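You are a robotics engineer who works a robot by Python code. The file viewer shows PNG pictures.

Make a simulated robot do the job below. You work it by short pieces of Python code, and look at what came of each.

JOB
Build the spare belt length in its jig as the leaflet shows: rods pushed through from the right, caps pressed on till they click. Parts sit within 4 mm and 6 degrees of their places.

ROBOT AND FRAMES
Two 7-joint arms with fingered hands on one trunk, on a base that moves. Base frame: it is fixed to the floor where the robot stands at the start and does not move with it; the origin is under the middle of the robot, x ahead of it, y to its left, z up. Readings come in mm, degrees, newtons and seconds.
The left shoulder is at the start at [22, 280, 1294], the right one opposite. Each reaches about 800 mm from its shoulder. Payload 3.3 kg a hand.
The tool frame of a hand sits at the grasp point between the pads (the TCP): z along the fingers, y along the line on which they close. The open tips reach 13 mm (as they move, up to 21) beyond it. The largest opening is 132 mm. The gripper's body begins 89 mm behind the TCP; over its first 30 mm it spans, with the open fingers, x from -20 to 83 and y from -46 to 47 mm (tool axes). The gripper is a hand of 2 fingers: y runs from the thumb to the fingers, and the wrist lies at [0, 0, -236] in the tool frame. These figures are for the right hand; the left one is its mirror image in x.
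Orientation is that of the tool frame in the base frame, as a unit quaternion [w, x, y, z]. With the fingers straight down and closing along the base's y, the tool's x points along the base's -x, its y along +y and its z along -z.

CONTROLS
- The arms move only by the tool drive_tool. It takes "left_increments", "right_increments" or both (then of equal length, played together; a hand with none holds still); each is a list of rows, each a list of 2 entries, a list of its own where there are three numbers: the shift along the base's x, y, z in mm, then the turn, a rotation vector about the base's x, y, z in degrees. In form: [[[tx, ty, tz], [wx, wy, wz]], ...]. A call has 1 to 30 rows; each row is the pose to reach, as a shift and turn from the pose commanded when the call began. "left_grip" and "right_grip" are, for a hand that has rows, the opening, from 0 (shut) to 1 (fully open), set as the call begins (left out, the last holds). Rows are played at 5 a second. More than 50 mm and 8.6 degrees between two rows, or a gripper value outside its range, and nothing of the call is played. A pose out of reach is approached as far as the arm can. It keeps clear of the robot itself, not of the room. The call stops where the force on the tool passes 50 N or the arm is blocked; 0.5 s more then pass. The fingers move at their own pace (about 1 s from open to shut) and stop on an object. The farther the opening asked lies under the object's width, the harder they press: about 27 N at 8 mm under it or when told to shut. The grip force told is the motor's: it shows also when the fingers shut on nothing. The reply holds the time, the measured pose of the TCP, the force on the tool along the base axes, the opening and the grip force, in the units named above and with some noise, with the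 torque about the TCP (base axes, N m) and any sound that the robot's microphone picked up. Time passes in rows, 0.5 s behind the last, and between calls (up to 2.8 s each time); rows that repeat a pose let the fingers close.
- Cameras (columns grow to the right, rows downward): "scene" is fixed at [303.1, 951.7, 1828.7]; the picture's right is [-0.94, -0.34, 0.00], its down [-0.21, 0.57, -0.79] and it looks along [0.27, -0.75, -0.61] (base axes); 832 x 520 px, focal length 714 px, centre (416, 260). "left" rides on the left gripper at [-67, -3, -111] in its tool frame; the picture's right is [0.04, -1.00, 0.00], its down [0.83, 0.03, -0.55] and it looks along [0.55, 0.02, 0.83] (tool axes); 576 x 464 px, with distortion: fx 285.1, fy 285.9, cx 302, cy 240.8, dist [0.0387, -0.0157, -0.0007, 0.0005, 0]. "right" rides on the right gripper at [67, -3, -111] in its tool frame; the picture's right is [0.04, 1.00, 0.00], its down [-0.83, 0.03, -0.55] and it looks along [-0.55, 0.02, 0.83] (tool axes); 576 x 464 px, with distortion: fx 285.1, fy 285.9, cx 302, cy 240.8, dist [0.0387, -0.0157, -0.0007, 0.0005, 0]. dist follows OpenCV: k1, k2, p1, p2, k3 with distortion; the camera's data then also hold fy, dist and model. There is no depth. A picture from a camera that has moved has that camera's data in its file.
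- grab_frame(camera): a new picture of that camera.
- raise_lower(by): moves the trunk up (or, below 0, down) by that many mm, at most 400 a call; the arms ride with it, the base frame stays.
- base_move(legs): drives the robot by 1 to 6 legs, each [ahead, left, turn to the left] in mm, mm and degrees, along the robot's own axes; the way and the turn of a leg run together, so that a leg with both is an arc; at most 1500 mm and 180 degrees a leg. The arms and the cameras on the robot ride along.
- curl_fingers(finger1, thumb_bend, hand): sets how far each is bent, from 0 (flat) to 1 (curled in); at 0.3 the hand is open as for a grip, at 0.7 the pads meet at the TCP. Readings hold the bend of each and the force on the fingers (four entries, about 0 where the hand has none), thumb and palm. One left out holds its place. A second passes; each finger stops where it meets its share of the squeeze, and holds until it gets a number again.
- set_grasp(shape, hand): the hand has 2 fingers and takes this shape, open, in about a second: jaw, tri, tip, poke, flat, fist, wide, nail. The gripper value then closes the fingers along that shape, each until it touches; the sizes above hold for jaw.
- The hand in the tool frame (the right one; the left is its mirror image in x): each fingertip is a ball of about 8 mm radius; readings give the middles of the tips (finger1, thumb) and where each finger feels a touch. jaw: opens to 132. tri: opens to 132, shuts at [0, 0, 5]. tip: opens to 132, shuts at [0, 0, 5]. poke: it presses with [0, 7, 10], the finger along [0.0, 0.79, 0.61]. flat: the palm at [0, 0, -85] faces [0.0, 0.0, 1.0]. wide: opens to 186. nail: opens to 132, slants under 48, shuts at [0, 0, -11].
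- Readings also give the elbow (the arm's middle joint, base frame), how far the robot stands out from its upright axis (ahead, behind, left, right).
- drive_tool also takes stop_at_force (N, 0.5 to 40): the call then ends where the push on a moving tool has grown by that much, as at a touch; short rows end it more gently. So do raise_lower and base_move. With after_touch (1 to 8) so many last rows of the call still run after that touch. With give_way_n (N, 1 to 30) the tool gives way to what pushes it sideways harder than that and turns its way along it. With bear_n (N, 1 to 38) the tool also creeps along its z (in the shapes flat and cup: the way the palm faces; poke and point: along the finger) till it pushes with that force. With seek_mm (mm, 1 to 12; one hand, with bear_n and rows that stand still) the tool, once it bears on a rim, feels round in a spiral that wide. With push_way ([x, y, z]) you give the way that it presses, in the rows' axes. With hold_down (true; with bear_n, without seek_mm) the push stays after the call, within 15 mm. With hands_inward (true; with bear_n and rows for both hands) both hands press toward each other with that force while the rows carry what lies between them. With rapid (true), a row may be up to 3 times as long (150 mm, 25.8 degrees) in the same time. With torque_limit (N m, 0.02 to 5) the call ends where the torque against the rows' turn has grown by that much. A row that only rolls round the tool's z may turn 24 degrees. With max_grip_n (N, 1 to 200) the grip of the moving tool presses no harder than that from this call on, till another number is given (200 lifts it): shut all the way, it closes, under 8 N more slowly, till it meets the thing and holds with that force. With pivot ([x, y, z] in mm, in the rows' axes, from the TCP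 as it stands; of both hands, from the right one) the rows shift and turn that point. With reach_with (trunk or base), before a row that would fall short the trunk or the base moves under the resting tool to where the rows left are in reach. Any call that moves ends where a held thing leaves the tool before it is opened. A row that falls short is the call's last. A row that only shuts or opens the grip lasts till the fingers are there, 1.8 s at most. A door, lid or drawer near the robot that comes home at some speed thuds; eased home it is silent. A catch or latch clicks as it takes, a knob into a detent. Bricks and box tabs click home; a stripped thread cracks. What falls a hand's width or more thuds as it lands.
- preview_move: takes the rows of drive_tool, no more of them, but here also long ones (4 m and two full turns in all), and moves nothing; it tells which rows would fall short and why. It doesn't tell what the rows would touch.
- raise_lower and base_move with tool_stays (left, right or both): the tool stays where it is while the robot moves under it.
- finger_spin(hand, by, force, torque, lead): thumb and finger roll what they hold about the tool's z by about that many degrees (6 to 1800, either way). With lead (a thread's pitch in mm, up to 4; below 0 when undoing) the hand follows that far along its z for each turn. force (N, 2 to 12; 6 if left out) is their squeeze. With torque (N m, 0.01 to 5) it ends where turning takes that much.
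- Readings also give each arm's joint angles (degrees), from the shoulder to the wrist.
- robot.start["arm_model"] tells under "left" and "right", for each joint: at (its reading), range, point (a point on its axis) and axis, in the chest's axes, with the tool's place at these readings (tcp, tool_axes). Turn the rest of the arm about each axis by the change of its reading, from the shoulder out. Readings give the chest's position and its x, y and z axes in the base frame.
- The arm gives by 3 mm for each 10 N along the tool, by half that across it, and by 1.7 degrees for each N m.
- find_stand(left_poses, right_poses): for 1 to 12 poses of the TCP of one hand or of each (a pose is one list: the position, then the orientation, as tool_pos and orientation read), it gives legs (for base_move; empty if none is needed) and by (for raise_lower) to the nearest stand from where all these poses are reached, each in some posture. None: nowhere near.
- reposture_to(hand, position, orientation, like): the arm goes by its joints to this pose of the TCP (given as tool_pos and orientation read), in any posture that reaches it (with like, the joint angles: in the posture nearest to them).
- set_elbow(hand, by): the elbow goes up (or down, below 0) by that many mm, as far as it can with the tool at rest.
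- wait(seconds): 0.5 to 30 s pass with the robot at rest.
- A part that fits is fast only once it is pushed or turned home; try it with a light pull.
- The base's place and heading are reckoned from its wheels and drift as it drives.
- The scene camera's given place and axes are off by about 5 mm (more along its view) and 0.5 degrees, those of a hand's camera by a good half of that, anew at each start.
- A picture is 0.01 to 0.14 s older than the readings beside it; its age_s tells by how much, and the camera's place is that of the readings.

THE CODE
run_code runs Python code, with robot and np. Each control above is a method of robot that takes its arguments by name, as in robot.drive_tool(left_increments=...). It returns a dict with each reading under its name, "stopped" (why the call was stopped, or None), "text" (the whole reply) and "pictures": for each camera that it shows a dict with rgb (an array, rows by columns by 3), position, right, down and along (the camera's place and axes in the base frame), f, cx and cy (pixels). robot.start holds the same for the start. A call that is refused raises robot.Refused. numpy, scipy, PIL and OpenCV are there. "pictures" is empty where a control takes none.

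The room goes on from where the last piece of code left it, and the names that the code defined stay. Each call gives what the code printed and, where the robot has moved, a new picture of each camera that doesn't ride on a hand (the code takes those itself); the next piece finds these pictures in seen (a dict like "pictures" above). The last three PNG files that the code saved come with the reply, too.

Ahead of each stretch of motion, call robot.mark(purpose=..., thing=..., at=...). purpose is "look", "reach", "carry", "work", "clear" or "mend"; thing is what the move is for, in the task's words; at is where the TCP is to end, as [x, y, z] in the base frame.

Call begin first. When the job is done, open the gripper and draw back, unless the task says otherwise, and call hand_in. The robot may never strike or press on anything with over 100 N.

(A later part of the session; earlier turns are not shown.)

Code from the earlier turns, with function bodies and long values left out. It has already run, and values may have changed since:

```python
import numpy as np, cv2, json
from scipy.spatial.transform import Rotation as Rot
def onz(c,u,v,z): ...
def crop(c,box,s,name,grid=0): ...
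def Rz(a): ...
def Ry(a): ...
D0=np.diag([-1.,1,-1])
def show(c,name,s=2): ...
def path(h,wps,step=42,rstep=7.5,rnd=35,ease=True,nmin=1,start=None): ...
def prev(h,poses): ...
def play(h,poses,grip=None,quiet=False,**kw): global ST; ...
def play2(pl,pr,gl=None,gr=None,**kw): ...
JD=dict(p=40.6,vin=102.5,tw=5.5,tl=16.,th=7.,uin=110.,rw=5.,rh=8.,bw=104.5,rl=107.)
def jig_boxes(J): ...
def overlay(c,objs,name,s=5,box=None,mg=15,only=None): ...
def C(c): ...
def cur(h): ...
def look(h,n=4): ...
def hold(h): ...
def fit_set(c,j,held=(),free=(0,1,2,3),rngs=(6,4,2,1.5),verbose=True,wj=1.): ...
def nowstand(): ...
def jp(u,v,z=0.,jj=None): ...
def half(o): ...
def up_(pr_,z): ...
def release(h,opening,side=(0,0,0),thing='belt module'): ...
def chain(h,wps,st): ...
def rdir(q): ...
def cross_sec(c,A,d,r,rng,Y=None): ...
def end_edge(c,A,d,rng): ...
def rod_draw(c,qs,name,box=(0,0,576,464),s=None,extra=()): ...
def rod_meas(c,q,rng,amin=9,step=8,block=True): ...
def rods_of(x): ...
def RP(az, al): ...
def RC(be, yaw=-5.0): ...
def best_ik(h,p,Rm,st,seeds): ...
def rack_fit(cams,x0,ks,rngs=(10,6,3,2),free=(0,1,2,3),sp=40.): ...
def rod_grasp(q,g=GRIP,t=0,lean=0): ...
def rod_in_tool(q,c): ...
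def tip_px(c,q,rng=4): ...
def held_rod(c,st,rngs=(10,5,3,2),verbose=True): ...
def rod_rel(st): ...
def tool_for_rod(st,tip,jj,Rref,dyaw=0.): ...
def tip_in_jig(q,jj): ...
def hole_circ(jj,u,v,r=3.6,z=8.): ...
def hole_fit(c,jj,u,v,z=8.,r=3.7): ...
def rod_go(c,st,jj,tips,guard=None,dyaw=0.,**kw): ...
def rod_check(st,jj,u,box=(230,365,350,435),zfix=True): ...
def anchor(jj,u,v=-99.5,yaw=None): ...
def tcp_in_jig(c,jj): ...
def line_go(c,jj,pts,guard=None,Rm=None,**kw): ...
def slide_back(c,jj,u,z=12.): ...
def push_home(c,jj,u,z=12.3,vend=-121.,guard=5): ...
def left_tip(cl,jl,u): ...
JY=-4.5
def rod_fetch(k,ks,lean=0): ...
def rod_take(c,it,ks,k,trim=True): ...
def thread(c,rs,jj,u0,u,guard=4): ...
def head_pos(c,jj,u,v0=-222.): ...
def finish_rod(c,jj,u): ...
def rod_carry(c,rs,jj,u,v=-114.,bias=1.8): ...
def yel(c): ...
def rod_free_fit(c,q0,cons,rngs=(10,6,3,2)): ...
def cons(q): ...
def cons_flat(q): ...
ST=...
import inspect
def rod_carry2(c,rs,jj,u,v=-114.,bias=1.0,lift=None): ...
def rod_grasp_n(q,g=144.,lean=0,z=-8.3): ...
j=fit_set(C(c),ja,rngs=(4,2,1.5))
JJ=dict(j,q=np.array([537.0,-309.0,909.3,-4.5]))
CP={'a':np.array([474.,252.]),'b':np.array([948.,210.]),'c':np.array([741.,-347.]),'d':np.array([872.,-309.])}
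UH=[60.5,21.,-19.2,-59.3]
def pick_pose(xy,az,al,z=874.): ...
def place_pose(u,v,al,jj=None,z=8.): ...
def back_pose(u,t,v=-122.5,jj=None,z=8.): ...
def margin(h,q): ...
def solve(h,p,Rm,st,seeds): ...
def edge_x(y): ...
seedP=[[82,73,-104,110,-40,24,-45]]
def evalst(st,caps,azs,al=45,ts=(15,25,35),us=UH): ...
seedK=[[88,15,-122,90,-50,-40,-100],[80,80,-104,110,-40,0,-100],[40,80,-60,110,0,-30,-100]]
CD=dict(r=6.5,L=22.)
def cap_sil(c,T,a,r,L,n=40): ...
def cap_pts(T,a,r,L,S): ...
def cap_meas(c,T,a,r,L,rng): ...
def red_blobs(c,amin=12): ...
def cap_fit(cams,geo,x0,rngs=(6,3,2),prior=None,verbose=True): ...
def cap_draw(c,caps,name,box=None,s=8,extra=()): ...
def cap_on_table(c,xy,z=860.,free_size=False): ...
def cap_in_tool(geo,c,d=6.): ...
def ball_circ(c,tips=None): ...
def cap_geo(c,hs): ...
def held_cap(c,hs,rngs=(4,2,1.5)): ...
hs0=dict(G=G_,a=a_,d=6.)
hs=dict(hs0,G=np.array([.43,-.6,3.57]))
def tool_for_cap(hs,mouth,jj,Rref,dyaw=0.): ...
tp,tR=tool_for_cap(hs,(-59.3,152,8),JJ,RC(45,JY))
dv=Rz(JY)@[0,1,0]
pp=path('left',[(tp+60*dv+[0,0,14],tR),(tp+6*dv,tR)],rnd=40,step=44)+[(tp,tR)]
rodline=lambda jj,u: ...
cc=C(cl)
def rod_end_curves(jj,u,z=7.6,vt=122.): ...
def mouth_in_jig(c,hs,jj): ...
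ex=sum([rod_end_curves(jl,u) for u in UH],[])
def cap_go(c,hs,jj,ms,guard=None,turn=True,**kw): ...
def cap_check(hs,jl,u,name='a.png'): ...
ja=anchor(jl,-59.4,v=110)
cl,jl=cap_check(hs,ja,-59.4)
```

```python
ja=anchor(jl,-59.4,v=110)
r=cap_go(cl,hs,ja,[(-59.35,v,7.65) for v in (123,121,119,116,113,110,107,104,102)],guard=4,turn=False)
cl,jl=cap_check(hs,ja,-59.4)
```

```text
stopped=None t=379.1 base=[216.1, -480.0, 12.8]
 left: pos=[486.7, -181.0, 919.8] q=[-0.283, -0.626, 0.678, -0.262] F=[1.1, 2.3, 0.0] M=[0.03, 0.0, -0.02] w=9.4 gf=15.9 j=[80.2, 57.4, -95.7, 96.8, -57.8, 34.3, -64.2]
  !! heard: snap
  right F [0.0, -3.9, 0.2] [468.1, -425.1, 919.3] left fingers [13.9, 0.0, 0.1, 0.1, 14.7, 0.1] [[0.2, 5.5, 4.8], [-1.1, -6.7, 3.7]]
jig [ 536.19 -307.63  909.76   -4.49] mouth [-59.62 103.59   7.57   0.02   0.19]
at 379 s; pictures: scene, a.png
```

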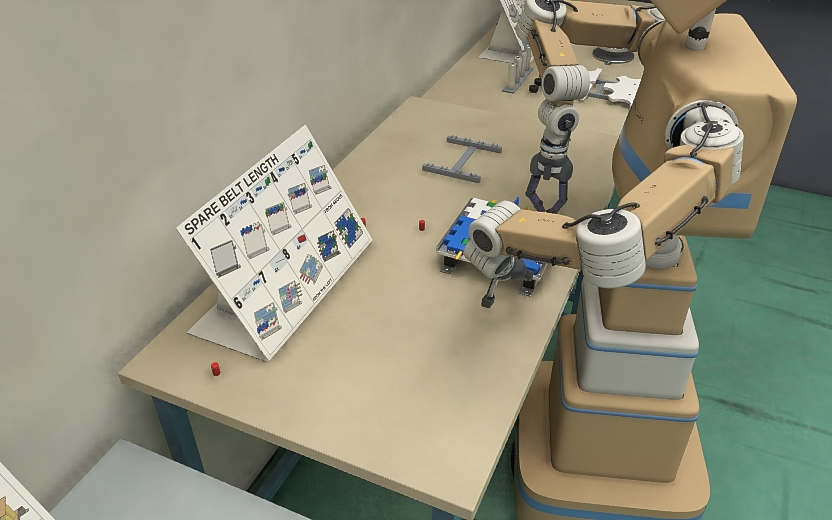

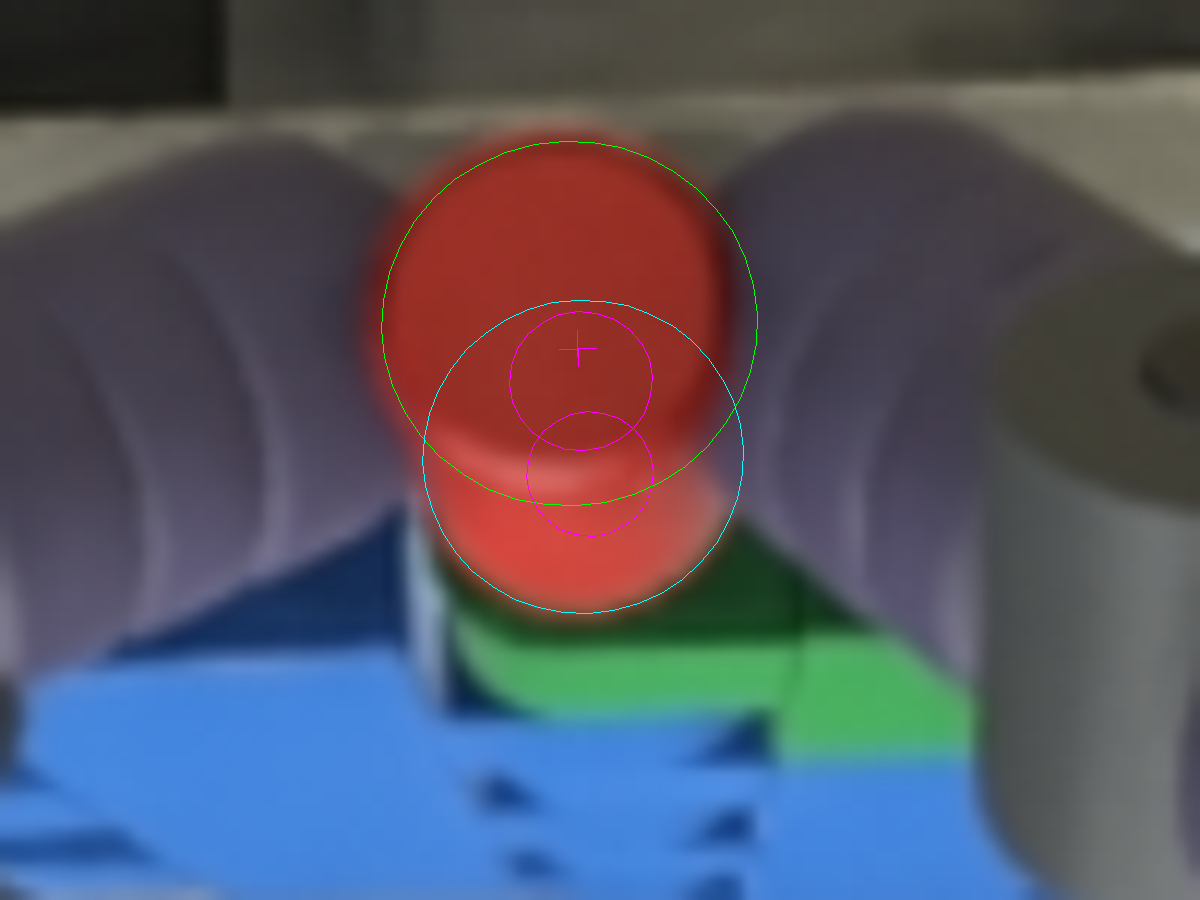

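```python
print([l for l in r['text'].split('\n') if 'heard' in l])
p0,R0_=cur('left');dv=Rz(JY)@[0,1,0]
r=play('left',[(p0+d*dv,R0_) for d in (1.,2.,3.,4.,4.8)],stop_at_force=6);print(r['right_ft_force'],r['left_finger forces'])
cl,jl=cap_check(hs,ja,-59.4)
```

```text
['heard: snap']
stopped=stopped in row 5 (left hand): the force on the tool changed by as much as was asked; the commanded pose now lies on the row's line, as far along as the tool got t=380.5 base=[216.0, -480.0, 12.9]
 left: pos=[485.4, -180.1, 919.7] q=[-0.283, -0.626, 0.678, -0.261] F=[0.3, 0.5, 0.6] M=[0.02, 0.03, 0.01] w=9.2 gf=16.1 j=[80.2, 57.5, -95.7, 96.6, -57.9, 34.4, -64.5]
  !! heard: pop
[-0.6, -2.3, 0.4] [14.1, 0.1, 0.1, 0.1, 14.2, 0.0]
jig [ 537.02 -307.92  910.55   -4.52] mouth [-60.07 104.03   7.58   0.03   0.35]
at 381 s; pictures: scene, a.png
```

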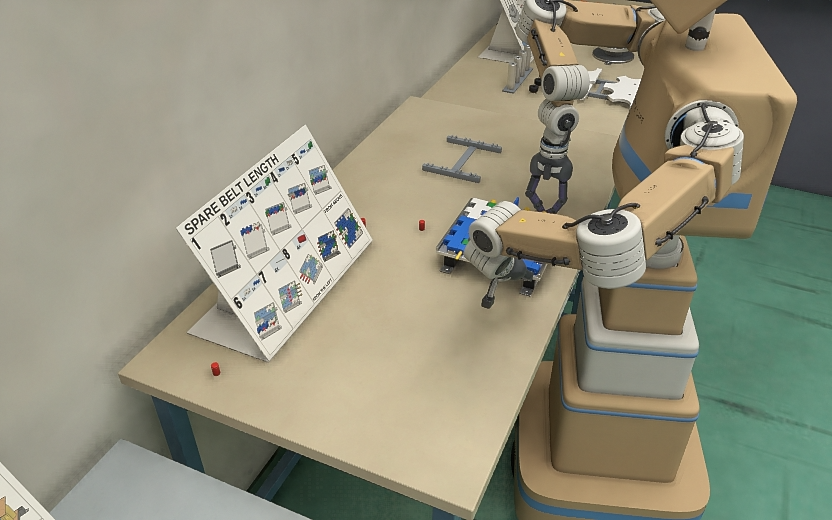

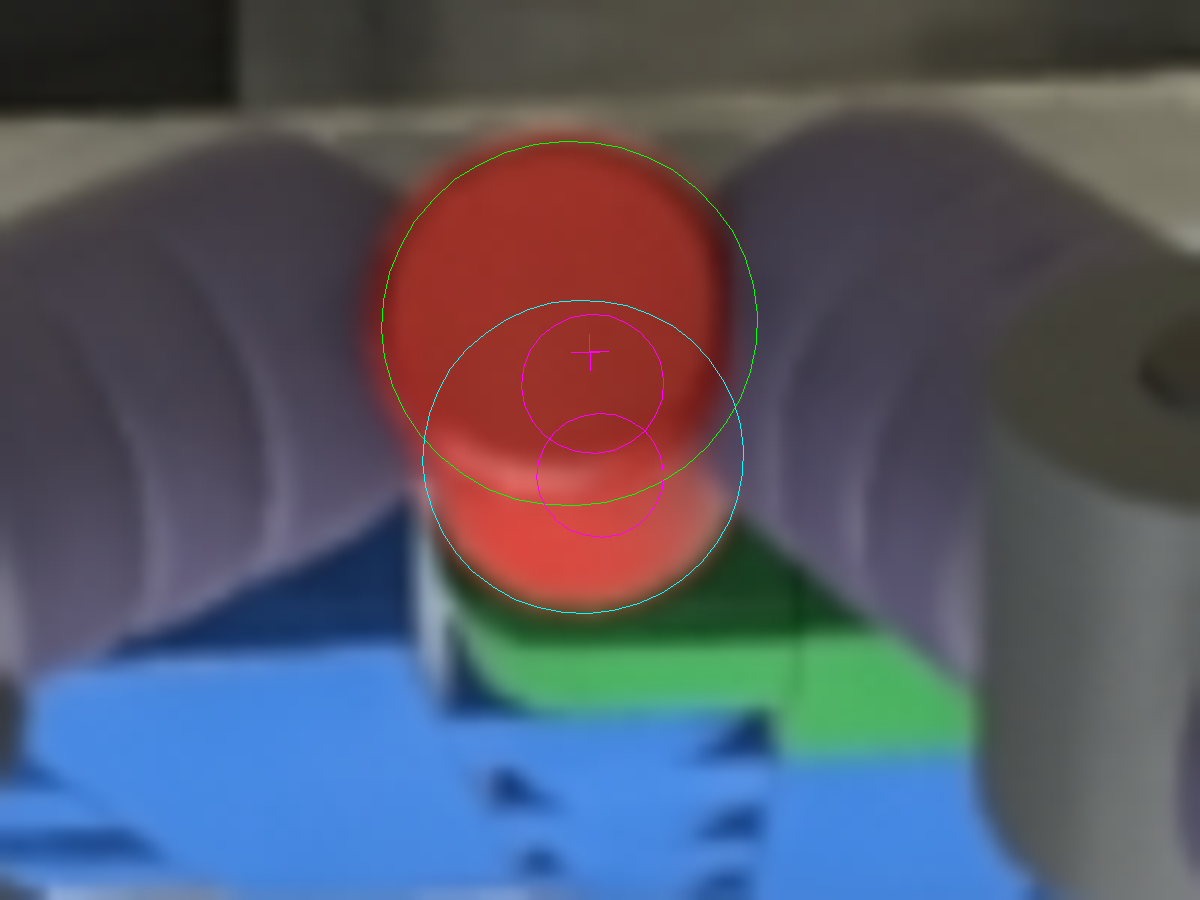

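```python
robot.mark(purpose='mend',thing='red cap',at=tool_for_cap(hs,(-59.4,125,7.5),jl,RC(45,JY))[0].tolist())
ja=anchor(jl,-59.4,v=110)
r=cap_go(cl,hs,ja,[(-59.8,v,7.6) for v in (105.5,108,113,119,124,125)],guard=3,turn=False)
cl,jl=cap_check(hs,ja,-59.4)
```

```text
stopped=None t=382.2 base=[216.1, -480.1, 12.8]
 left: pos=[487.2, -158.7, 921.6] q=[-0.283, -0.626, 0.678, -0.262] F=[0.3, 0.2, 0.5] M=[0.03, 0.0, 0.01] w=9.2 gf=15.9 j=[81.5, 57.8, -97.1, 92.3, -60.2, 37.4, -69.1]
  right F [-0.1, -2.5, 0.9] [468.5, -425.6, 919.3] left fingers [14.1, 0.1, 0.0, 0.1, 14.2, 0.0] [[0.1, 5.8, 3.8], [-1.0, -6.4, 2.8]]
jig [ 537.2  -306.38  910.01   -4.62] mouth [-60.05 124.36   7.26   0.13   0.37]
at 382 s; pictures: scene, a.png
```

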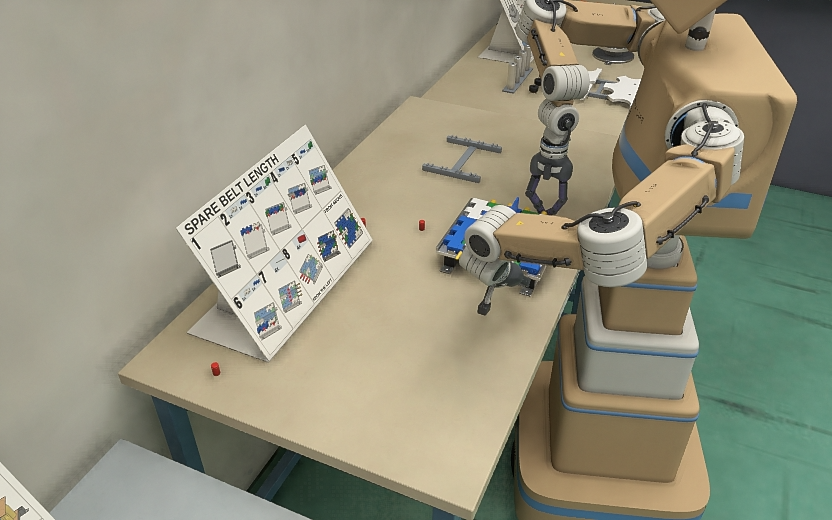

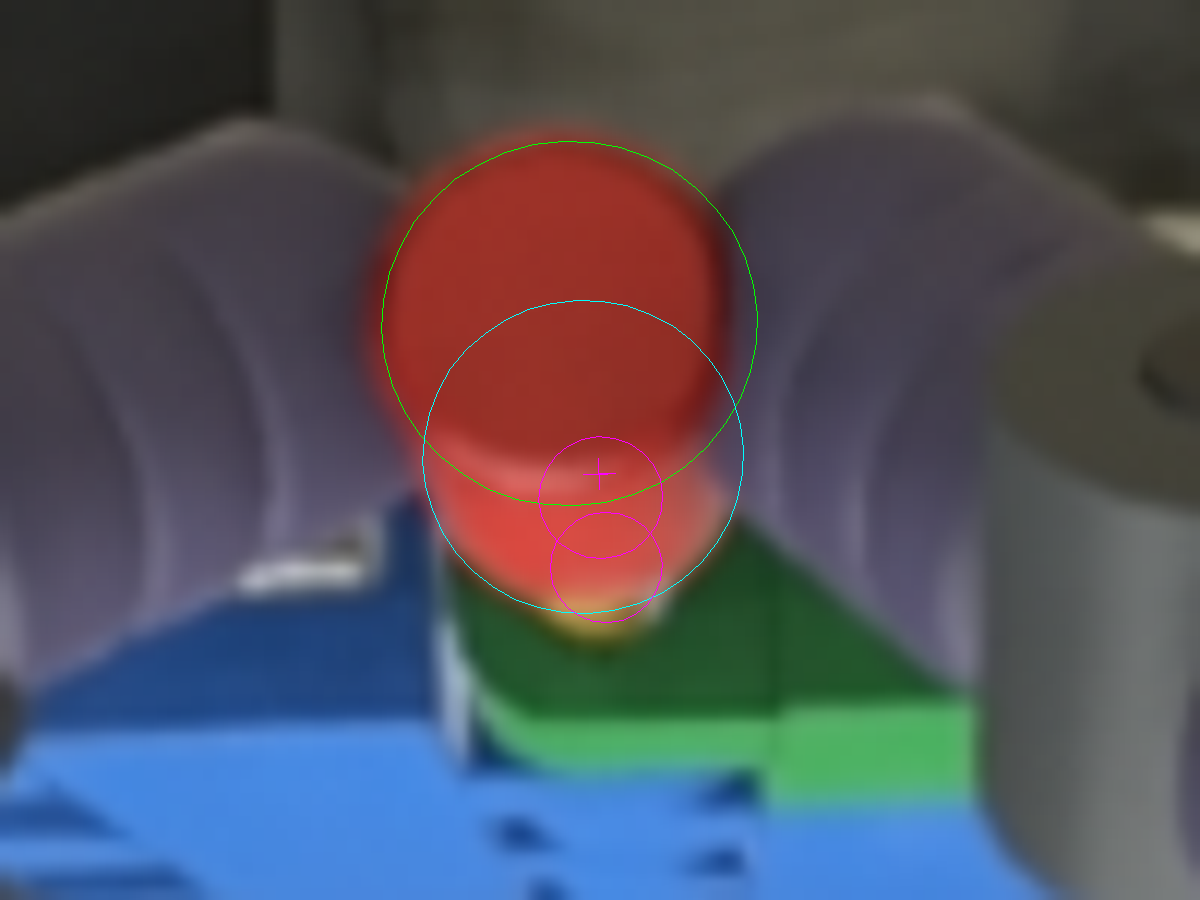

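```python
robot.mark(purpose='work',thing='red cap',at=tool_for_cap(hs,(-59.4,100,7.5),jl,RC(45,JY))[0].tolist())
ja=anchor(jl,-59.4,v=110)
r=cap_go(cl,hs,ja,[(-59.4,123,7.6),(-59.2,121,7.7)]+[(-59.2,v,7.7) for v in (118,114,110,106,104,103,102,101,100,99,98,97.2)],guard=10,turn=False)
print([l for l in r['text'].split('\n') if 'heard' in l])
cl,jl=cap_check(hs,ja,-59.4)
cr=look('right');crop(cr,(180,130,420,330),5,'b.png')
```

```text
stopped=None t=385.4 base=[216.1, -480.1, 12.8]
 left: pos=[485.4, -185.2, 922.2] q=[-0.283, -0.626, 0.678, -0.261] F=[0.7, 7.5, 0.1] M=[0.03, 0.01, -0.05] w=9.3 gf=16.4 j=[79.8, 57.2, -94.8, 97.5, -57.9, 33.6, -63.4]
  !! heard: snap
  right F [-1.0, -6.9, 0.1] [468.8, -427.6, 919.5] left fingers [14.7, 0.1, 0.1, 0.0, 14.6, 0.0] [[-0.1, 5.4, 5.3], [-0.3, -6.8, 3.8]]
['heard: snap']
jig [ 535.96 -307.84  910.6    -4.52] mouth [-58.92  99.45   8.02   0.04   0.31]
at 385 s; pictures: scene, a.png, b.png
```

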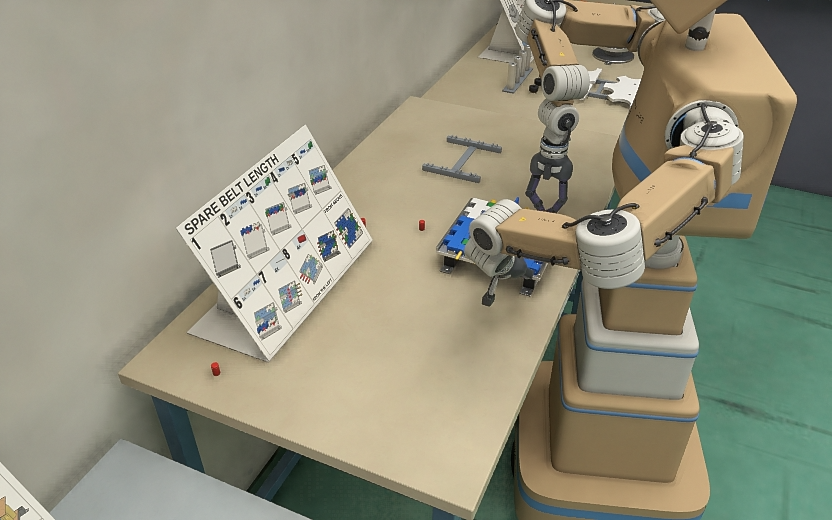

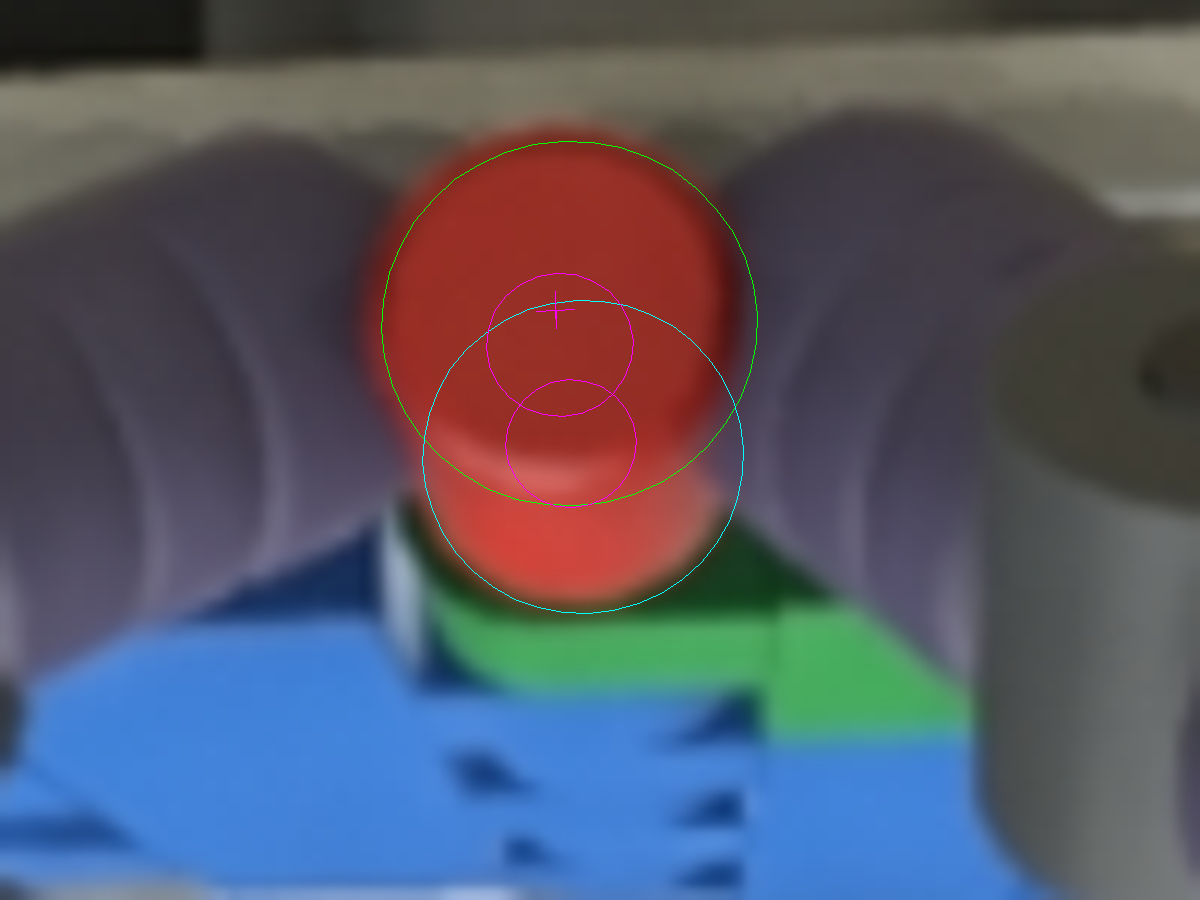

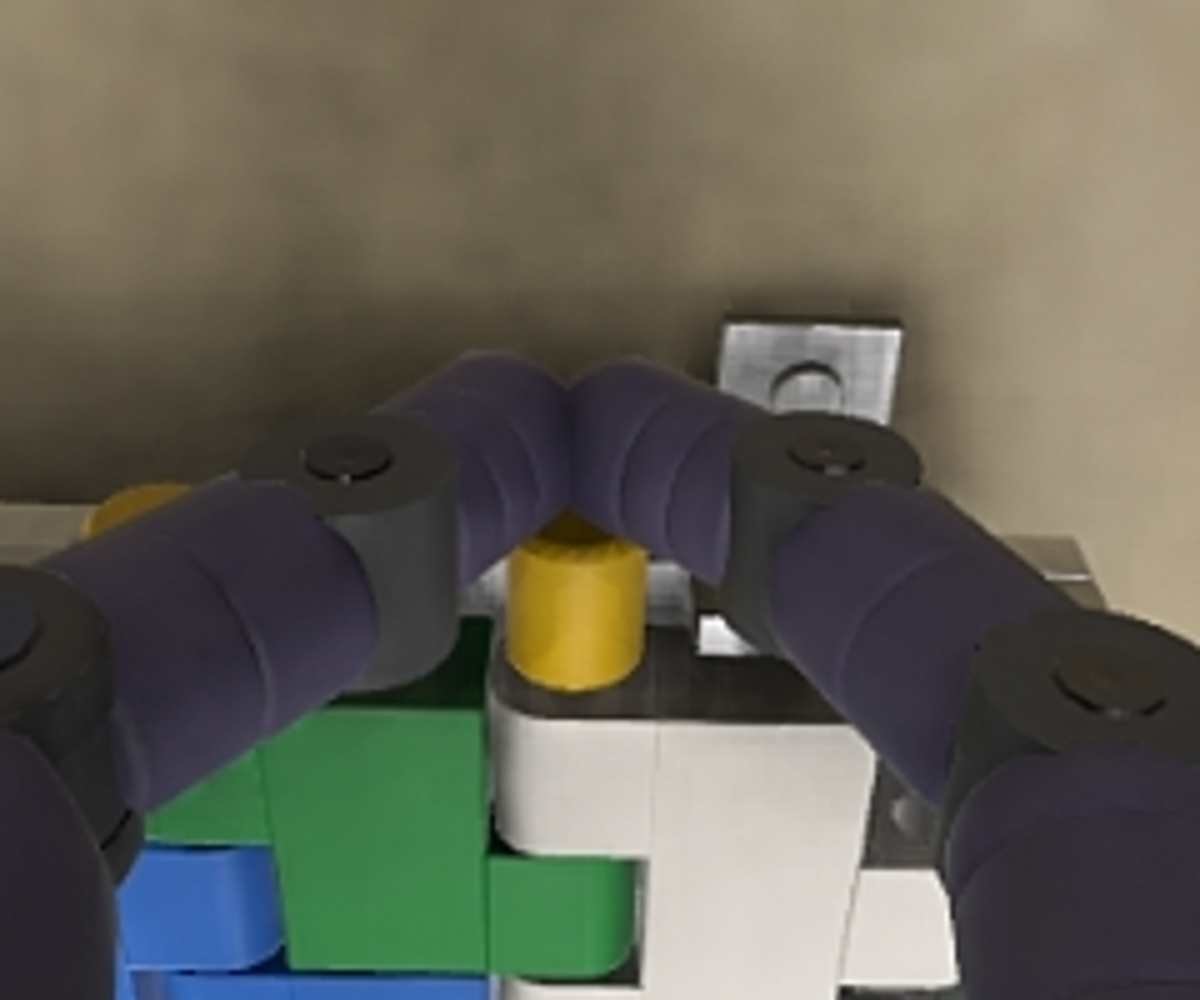

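```python
p0,R0_=cur('left')
r=play('left',[(p0+d*dv,R0_) for d in (2.,4.,5.,5.,5.)]);print(r['left_mean force'],r['right_mean force'])
p0,R0_=cur('left')
r=play('left',[(p0+d*dv,R0_) for d in np.arange(.3,3.1,.3)],stop_at_force=2.);print(r['right_ft_force'],r['left_finger forces'])
cl,jl=cap_check(hs,ja,-59.4)
```

```text
stopped=None t=386.4 base=[216.1, -480.1, 12.8]
 left: pos=[486.4, -181.5, 920.9] q=[-0.283, -0.625, 0.679, -0.261] F=[-0.3, 0.8, -0.5] M=[0.04, 0.01, -0.04] w=9.2 gf=15.7 j=[80.0, 57.1, -95.1, 96.4, -58.3, 34.3, -64.4]
[-0.06, 1.86, -0.42] [0.19, -2.47, 0.14]
stopped=stopped in row 6 (left hand): the force on the tool changed by as much as was asked; the commanded pose now lies on the row's line, as far along as the tool got t=388.1 base=[216.1, -480.1, 12.8]
 left: pos=[486.2, -181.3, 920.4] q=[-0.282, -0.626, 0.679, -0.261] F=[-0.9, -1.5, -0.6] M=[-0.01, 0.0, 0.01] w=9.2 gf=15.7 j=[79.9, 57.3, -95.1, 96.5, -58.3, 34.4, -64.6]
[0.1, -1.3, 0.6] [14.2, 0.1, 0.0, 0.0, 14.1, 0.0]
jig [ 536.88 -308.38  910.68   -4.48] mouth [-59.21 103.4    8.4   -0.07   0.37]
at 388 s; pictures: scene, a.png
```

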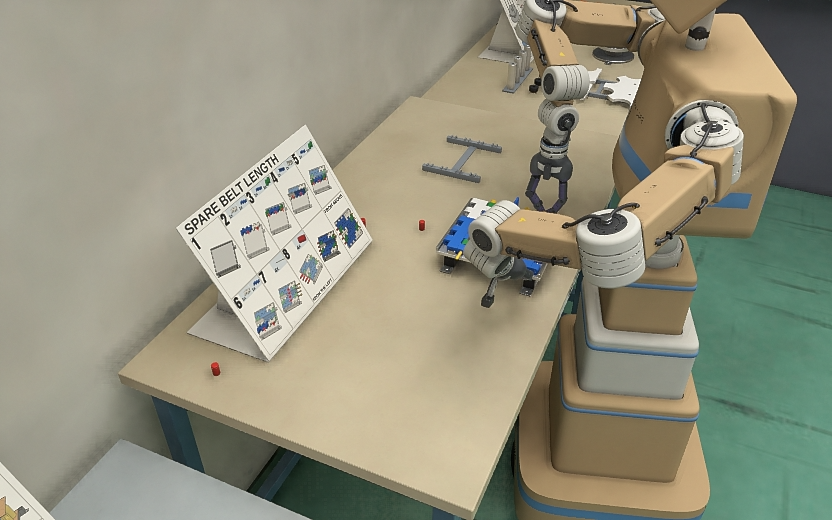

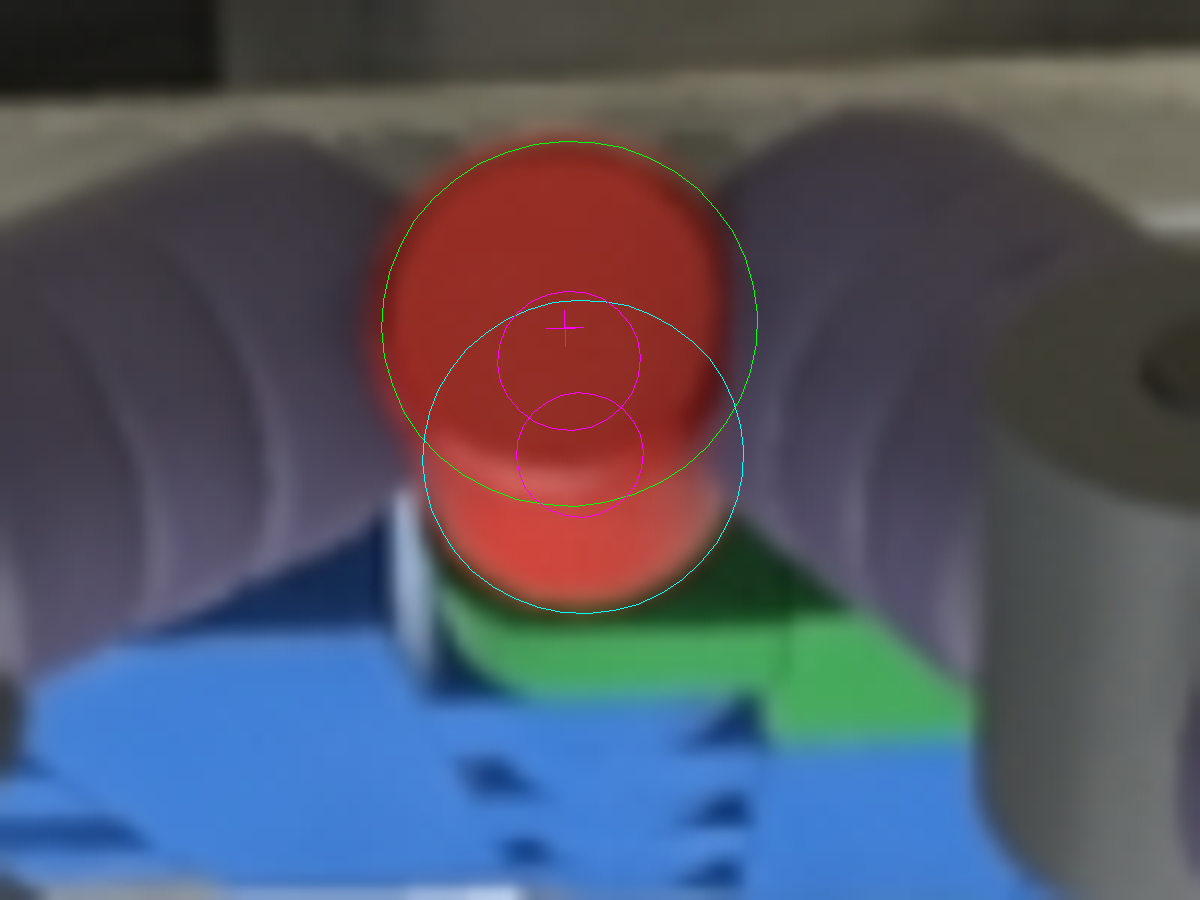

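```python
def hand_pts(h,op=20.):
    s=-1 if h=='left' else 1;y=op/2+8;P=[]
    for sy in (-1,1):
        P+=[(0,sy*y,5,8),(0,sy*(y+7),-5,9),(0,sy*(y+13),-16,11),(0,sy*(y*.6+26),-32,11),(0,sy*(y*.5+35),-47,14),(0,sy*(y*.3+30),-68,14),(0,sy*28,-90,18)]
    P+=[(0,0,-110,42),(s*40,0,-104,18),(s*67,0,-107,22),(0,0,-160,42),(0,0,-200,42),(0,0,-236,50)]
    return np.array(P,float)
LFn=np.array([np.array([872,151,860.])*(1-a)*(1-b)+np.array([832,-268,860.])*a*(1-b)+np.array([1017,137,1123.])*(1-a)*b+np.array([985,-283,1119.])*a*b for a in np.linspace(0,1,85) for b in np.linspace(0,1,60)])
from scipy.spatial import cKDTree
LT=cKDTree(LFn)
def clearance(h,poses,op=20.,jj=None):
    jj=JJ if jj is None else jj;H=hand_pts(h,op);out=[]
    for p,Rm in poses:
        X=p+H[:,:3]@Rm.T;Lc=(X-jj['q'][:3])@Rz(jj['q'][3])
        def bx(hu,hv,top):return np.linalg.norm(np.maximum(np.c_[abs(Lc[:,0])-hu,abs(Lc[:,1])-hv,Lc[:,2]-top],0),axis=1)-H[:,3]
        out.append((min(bx(115,108,17).min(),bx(4,100,47).min(),bx(68,127,15).min()),(LT.query(X)[0]-H[:,3]).min(),(X[:,2]-H[:,3]).min()-860))
    return np.round(np.array(out)).astype(int)
p0,R0_=cur('left');gp,gR=pick_pose(CP['c'],-30,45,876)
mid=Rz(40)@Ry(-10)@D0
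W=[(p0+26*dv+[0,0,16],R0_),(jp(60,165,75,JJ),mid),(jp(165,40,80,JJ),RP(-25,38)),(gp+[0,0,38],gR)]
pl=path('left',W,rnd=45,step=44);print(len(pl),prev('left',pl+[(gp,gR)]).split('\n')[0]);print(clearance('left',pl+[(gp,gR)],24).T)
cr=look('right');jr=fit_set(C(cr),anchor(j,-59.3),rngs=(4,2,1.5));print(tcp_in_jig(cr,jr))
```

```text
23 every row is in reach
[[  5  15  19  23  27  32  36  40  43  45  46  50  48  48  49  47  50  56
   58  59  53  37  29  -6]
 [309 301 295 290 283 276 268 261 254 247 239 230 222 214 207 199 192 180
  168 156 132 112 106  91]
 [ 62  70  73  77  81  86  91  96 101 105 108 110 112 112 113 113 114 115
  113 110  90  60  46   8]]
set [537.05, -309.21, 908.99, -4.73] ([(32, 53), (3, 6), (16, 33), (8, 21), (0, 0), (0, 0), (4, 4), (23, 23), (7, 8), (46, 49), (109, 110), (71, 72), (88, 102)], 0.54)
[ -58.47 -123.78   11.16]
at 388 s; pictures: scene
```

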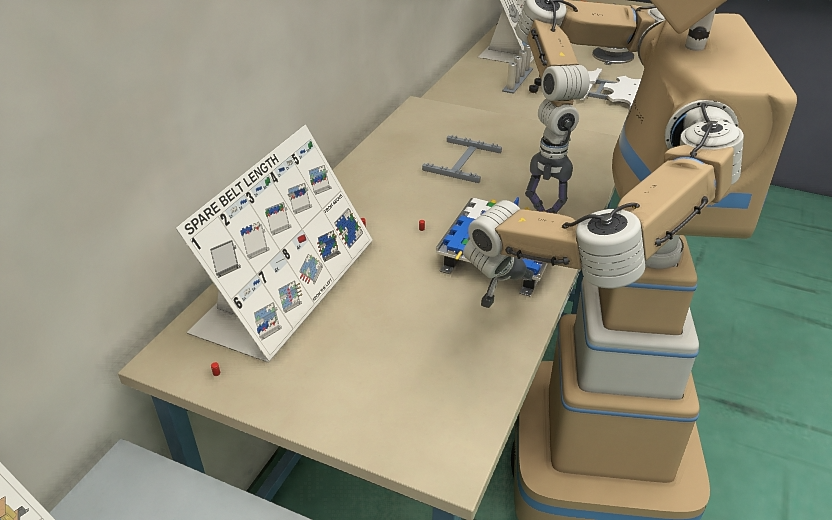

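```python
def hand_pts(h,op=20.):
    s=-1 if h=='left' else 1;y=op/2+8;P=[]
    for sy in (-1,1):
        P+=[(0,sy*y,5,8),(0,sy*(y+7),-5,9),(0,sy*(y+13),-16,12),(0,sy*(y*.6+26),-32,12),(0,sy*(y*.5+35),-47,16),(0,sy*(y*.3+30),-68,16),(0,sy*28,-90,19)]
        P+=[(-s*15,sy*41,-94,6),(-s*15,sy*41,-114,6),(-s*15,sy*20,-94,6)]
    P+=[(-s*15,0,-94,6),(0,0,-140,36),(s*40,0,-104,18),(s*67,0,-107,22),(0,0,-170,42),(0,0,-200,42),(0,0,-236,50)]
    return np.array(P,float)
st=nowstand();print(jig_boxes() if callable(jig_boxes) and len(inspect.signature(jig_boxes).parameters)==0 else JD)
for al in (45,40,36):
    print(al,[(az,clearance('left',[pick_pose(CP['c'],az,al,876)],28)[0,0],round(solve('left',*pick_pose(CP['c'],az,al,876),st,seedK)[0])) for az in (-45,-30,-15,0)],[round(solve('left',*place_pose(-19.2,v,al),st,seedP)[0]) for v in (114,170)])
```

```text
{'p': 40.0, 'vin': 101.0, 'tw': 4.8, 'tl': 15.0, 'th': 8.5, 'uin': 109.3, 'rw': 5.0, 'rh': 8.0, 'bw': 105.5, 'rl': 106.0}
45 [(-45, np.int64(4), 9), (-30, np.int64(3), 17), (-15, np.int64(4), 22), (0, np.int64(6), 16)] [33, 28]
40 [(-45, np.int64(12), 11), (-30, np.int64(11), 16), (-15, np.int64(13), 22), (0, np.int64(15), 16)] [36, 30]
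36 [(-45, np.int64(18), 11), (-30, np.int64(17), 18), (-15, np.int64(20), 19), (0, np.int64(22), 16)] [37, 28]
at 388 s; pictures: none, as the robot has not moved
```

```python
AL=42
robot.mark(purpose='clear',thing='red cap',at=(p0+26*dv+[0,0,16]).tolist())
r=play('left',hold('left'),grip=21/132);print(ST['left_finger forces'],ST['left_fingertips'])
p0,R0_=cur('left');gp,gR=pick_pose(CP['c'],-20,AL,876)
W=[(p0+26*dv+[0,0,16],R0_),(jp(60,165,70,JJ),mid),(jp(165,40,72,JJ),RP(-15,36)),(gp+[0,0,38],gR)]
pl=path('left',W,rnd=45,step=44);print(len(pl),prev('left',pl+[(gp,gR)]).split('\n')[0]);cz=clearance('left',pl+[(gp,gR)],22);print(cz.T)
cr=look('right');jr=fit_set(C(cr),anchor(jr,-59.3),rngs=(4,2,1.5));ja=anchor(jr,-40);pr0,Rr0=cur('right');off=pr0-cr['tool'][0]
pr=path('right',[(jp(-58.5,-137,12,ja)+off,Rr0),(jp(-19.2,-137,12,ja)+off,Rr0),(jp(-19.2,-128,12,ja)+off,Rr0)],rnd=8,step=8)
if cz[1:,0].min()>5:
    robot.mark(purpose='reach',thing='red cap',at=gp.tolist())
    r=play2(pl,pr)
    cl=look('left');x,geo=cap_on_table(cl,CP['c']);cap_draw(C(cl),[geo],'a.png');show(cl,'b.png',1.5);print(cap_in_tool(geo,cl))
```

```text
stopped=None t=389.4 base=[216.1, -480.0, 12.8]
 left: pos=[486.7, -180.9, 921.9] q=[-0.282, -0.627, 0.678, -0.261] F=[0.5, 0.2, 0.6] M=[-0.02, 0.02, 0.03] w=20.5 gf=0.0 j=[80.0, 57.4, -95.1, 96.5, -58.4, 34.4, -64.6]
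[0.0, 0.0, 0.1, 0.0, 0.0, 0.1] [[-0.5, 17.5, 5.1], [0.2, -19.0, 3.9]]
22 every row is in reach
[[  6  15  19  22  26  29  33  37  39  41  41  45  42  42  42  41  46  53
   55  53  40  37   8]
 [308 299 294 288 281 275 268 260 253 246 239 228 218 209 200 190 181 170
  156 133 114 109  96]
 [ 62  69  72  75  79  83  87  92  96 100 103 105 106 106 107 107 108 107
  103  86  58  46   8]]
set [537.05, -309.28, 908.99, -4.77] ([(33, 53), (3, 6), (17, 33), (9, 21), (0, 0), (0, 0), (4, 4), (23, 23), (7, 8), (46, 49), (109, 110), (70, 72), (89, 102)], 0.54)
stopped=None t=394.3 base=[216.1, -480.0, 12.9]
 left: pos=[738.2, -346.1, 918.5] q=[0.351, 0.162, 0.92, -0.061] F=[-1.2, 0.8, -0.5] M=[-0.02, -0.01, 0.02] w=20.9 gf=0.1 j=[94.8, 7.2, -119.9, 85.4, -30.5, -23.5, -139.1]
 right: pos=[508.0, -432.6, 920.2] q=[0.007, -0.68, 0.734, 0.008] F=[0.0, 0.5, 0.1] M=[-0.05, 0.02, 0.04] w=0.0 gf=5.8 j=[102.6, -6.6, -106.9, 102.5, -68.8, 6.8, 36.2]
cap [737.29, -343.92] [(54, 58)] 0.13
(array([28.32,  2.51, 29.93]), array([ 0.67, -0.  ,  0.74]))
at 394 s; pictures: scene, a.png, b.png
```

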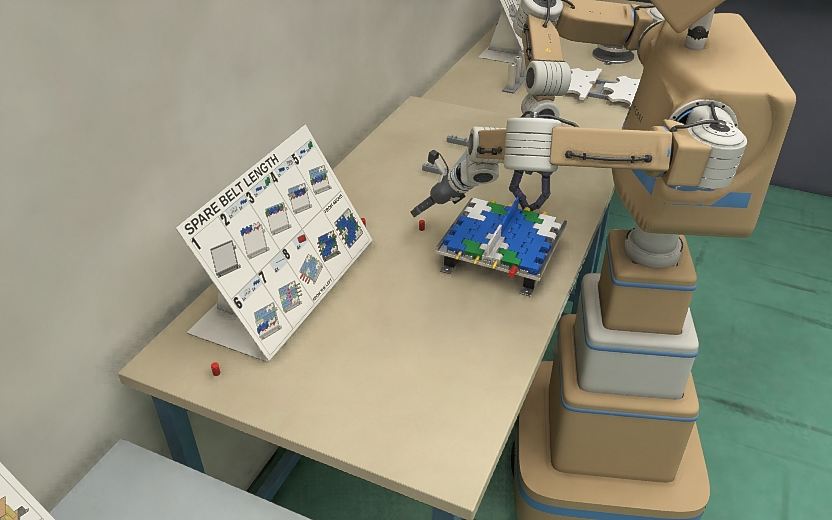

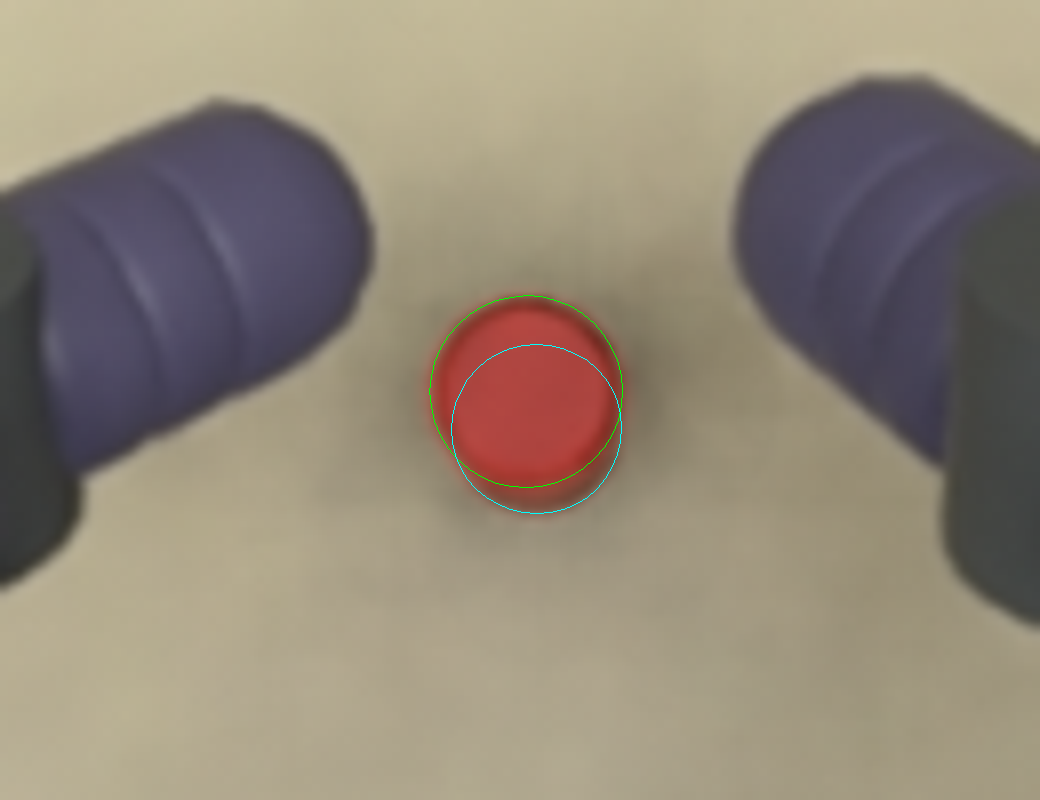

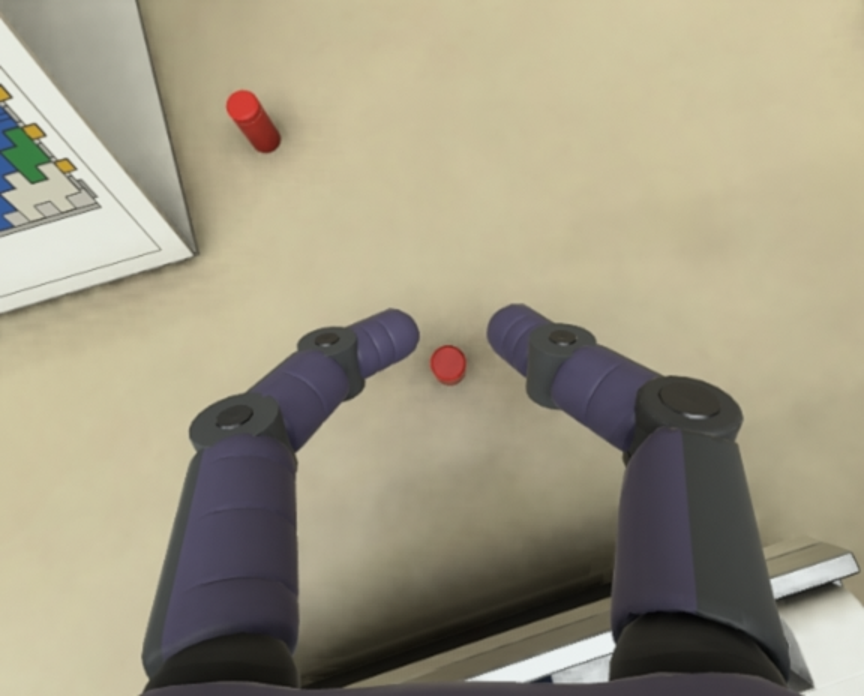

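```python
xd,geod=cap_on_table(cl,CP['d']);print('d',xd,'leaflet corner',onz(C(cl),196/1.5,256/1.5,860),'foot edge',onz(C(cl),136/1.5,2/1.5,860),'bottom edge',onz(C(cl),1,316/1.5,860))
CLc=cl
def cap_down(cl,geo,op=26):
    p,Rm,_=cl['tool'];p0,R0_=cur('left');G_,a_=cap_in_tool(geo,cl);dl=Rm@(G_-np.array([0,-.5,4.6]));print('to go',dl)
    hz=np.array([dl[0],dl[1],0])
    play('left',[(p0+hz*f+[0,0,dl[2]*g],R0_) for f,g in ((.5,.15),(.9,.4),(1,.66),(1,.87),(1,.97),(1,1))],stop_at_force=4,grip=op/132)
    cl=look('left');x,geo=cap_on_table(cl,geo[0][:2]);cap_draw(C(cl),[geo],'a.png',extra=ball_circ(cl));print(cap_off(geo,cl));return cl,geo
def cap_off(geo,cl):
    G_,a_=cap_in_tool(geo,cl);e=G_-np.array([0,-.5,4.6]);ep=np.cross([0,1.,0],a_);return dict(perp=round(float(e@ep),2),y=round(float(e[1]),2),ax=round(float(e@a_),2))
cl,geo=cap_down(cl,geo)
```

```text
cap [869.43, -305.36] [(58, 58)] 0.4
d [ 869.43 -305.36] leaflet corner [ 828.07 -257.68  860.  ] foot edge [ 962.33 -270.07  860.  ] bottom edge [ 834.48 -169.62  860.  ]
to go [ -2.84   4.34 -37.76]
stopped=None t=396.3 base=[216.1, -480.1, 12.8]
 left: pos=[735.4, -344.0, 879.4] q=[0.353, 0.161, 0.92, -0.063] F=[-0.3, -0.4, -0.4] M=[0.01, 0.0, 0.02] w=26.4 gf=0.0 j=[89.9, 6.4, -122.6, 81.8, -25.3, -24.8, -142.5]
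cap [738.41, -343.88] [(41, 58)] 0.08
{'perp': 1.55, 'y': 2.16, 'ax': 1.08}
at 396 s; pictures: scene, a.png
```

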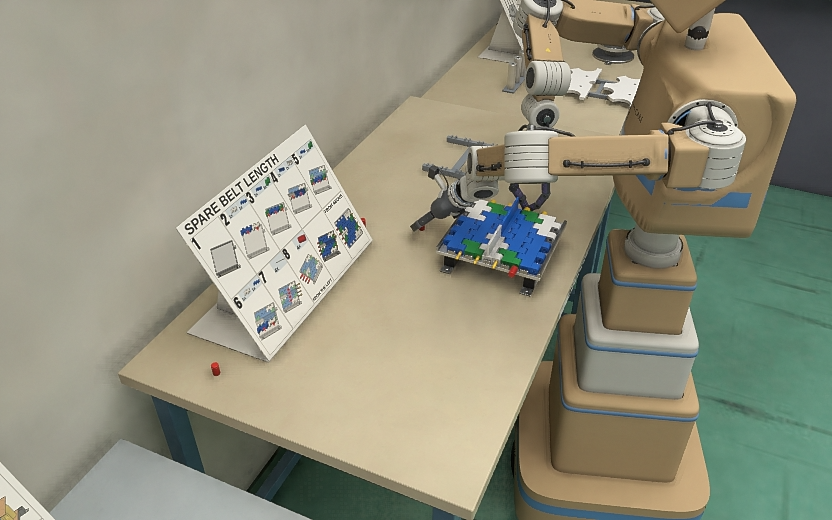

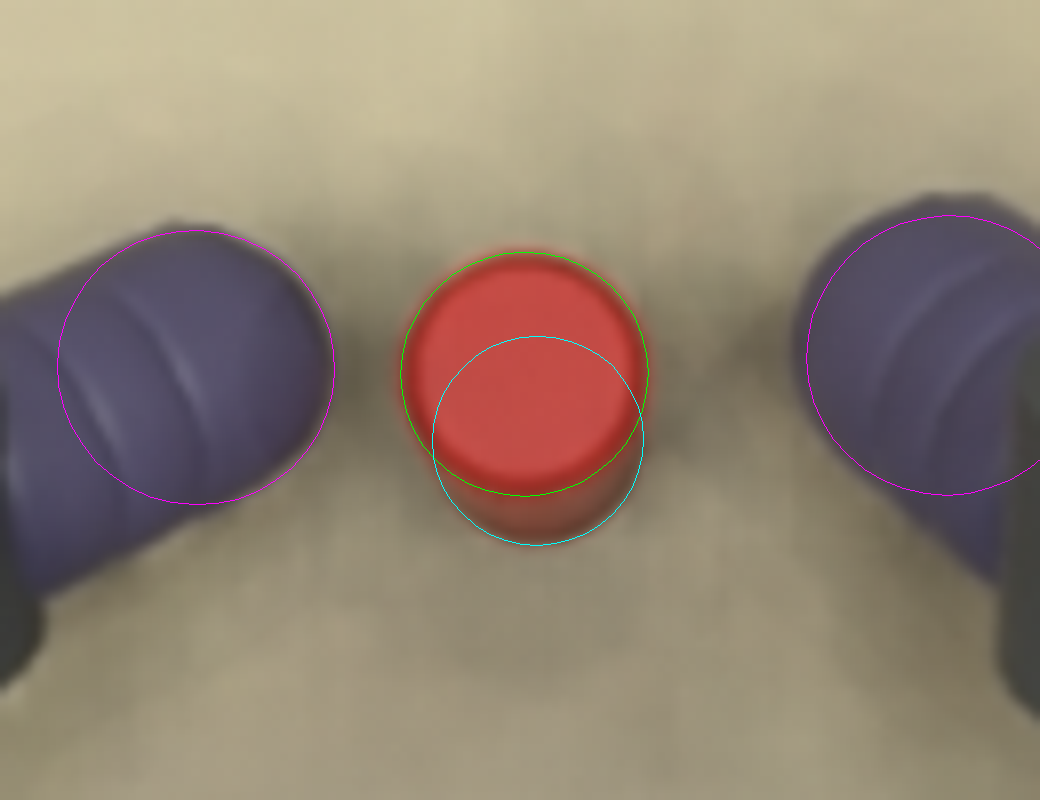

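```python
def cap_trim(cl,geo,op=20):
    o=cap_off(geo,cl);p,Rm,_=cl['tool'];p0,R0_=cur('left');ep=np.cross([0,1.,0],Rm.T@geo[1]);dl=Rm@(ep*(o['perp']-.4)+np.array([0,o['y'],0]))*.75;dl[2]=0
    play('left',[(p0+dl*f,R0_) for f in (.6,1)],grip=op/132)
    cl=look('left');x,geo=cap_on_table(cl,geo[0][:2]);print(cap_off(geo,cl));return cl,geo
def cap_grip(cl,geo):
    r=play('left',hold('left'),grip=0,max_grip_n=16);print(ST['left_finger forces'],ST.get('left_touch'))
    cl=look('left');x,geo=cap_on_table(cl,geo[0][:2]);cap_draw(C(cl),[geo],'a.png');print(cap_off(geo,cl))
    G_,a_=cap_in_tool(geo,cl);return cl,dict(G=G_,a=a_,d=6.)
cl,geo=cap_trim(cl,geo);o=cap_off(geo,cl)
if -.7<o['perp']<1.25 and abs(o['y'])<1.8:cl,hs=cap_grip(cl,geo);print(hs)
```

```text
stopped=None t=397.2 base=[216.1, -480.1, 12.8]
 left: pos=[736.2, -342.0, 880.1] q=[0.353, 0.161, 0.92, -0.063] F=[-0.7, 0.3, 0.5] M=[-0.01, 0.01, 0.01] w=19.2 gf=0.1 j=[89.8, 6.6, -122.8, 81.8, -25.0, -24.7, -142.7]
cap [736.3, -346.33] [(25, 58)] 0.19
{'perp': 1.45, 'y': -1.48, 'ax': -0.31}
at 397 s; pictures: scene
```

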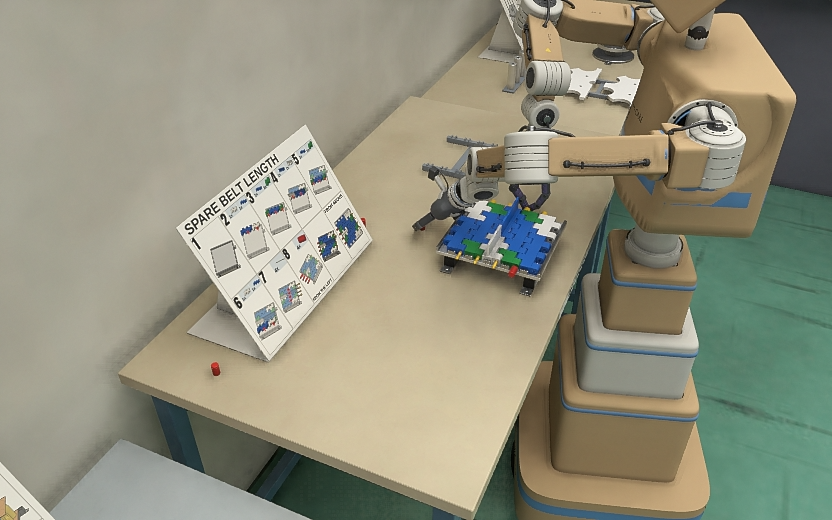

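```python
cl=look('left');x,geo=cap_on_table(cl,geo[0][:2]);print(cap_off(geo,cl),cl['tool'][2]);cap_draw(C(cl),[geo],'a.png',extra=ball_circ(cl))
```

```text
cap [736.3, -346.33] [(25, 58)] 0.19
{'perp': 1.44, 'y': -1.48, 'ax': -0.31} [[  0.7  15.2   4.6]
 [ -0.2 -18.3   4.1]]
at 397 s; pictures: a.png
```

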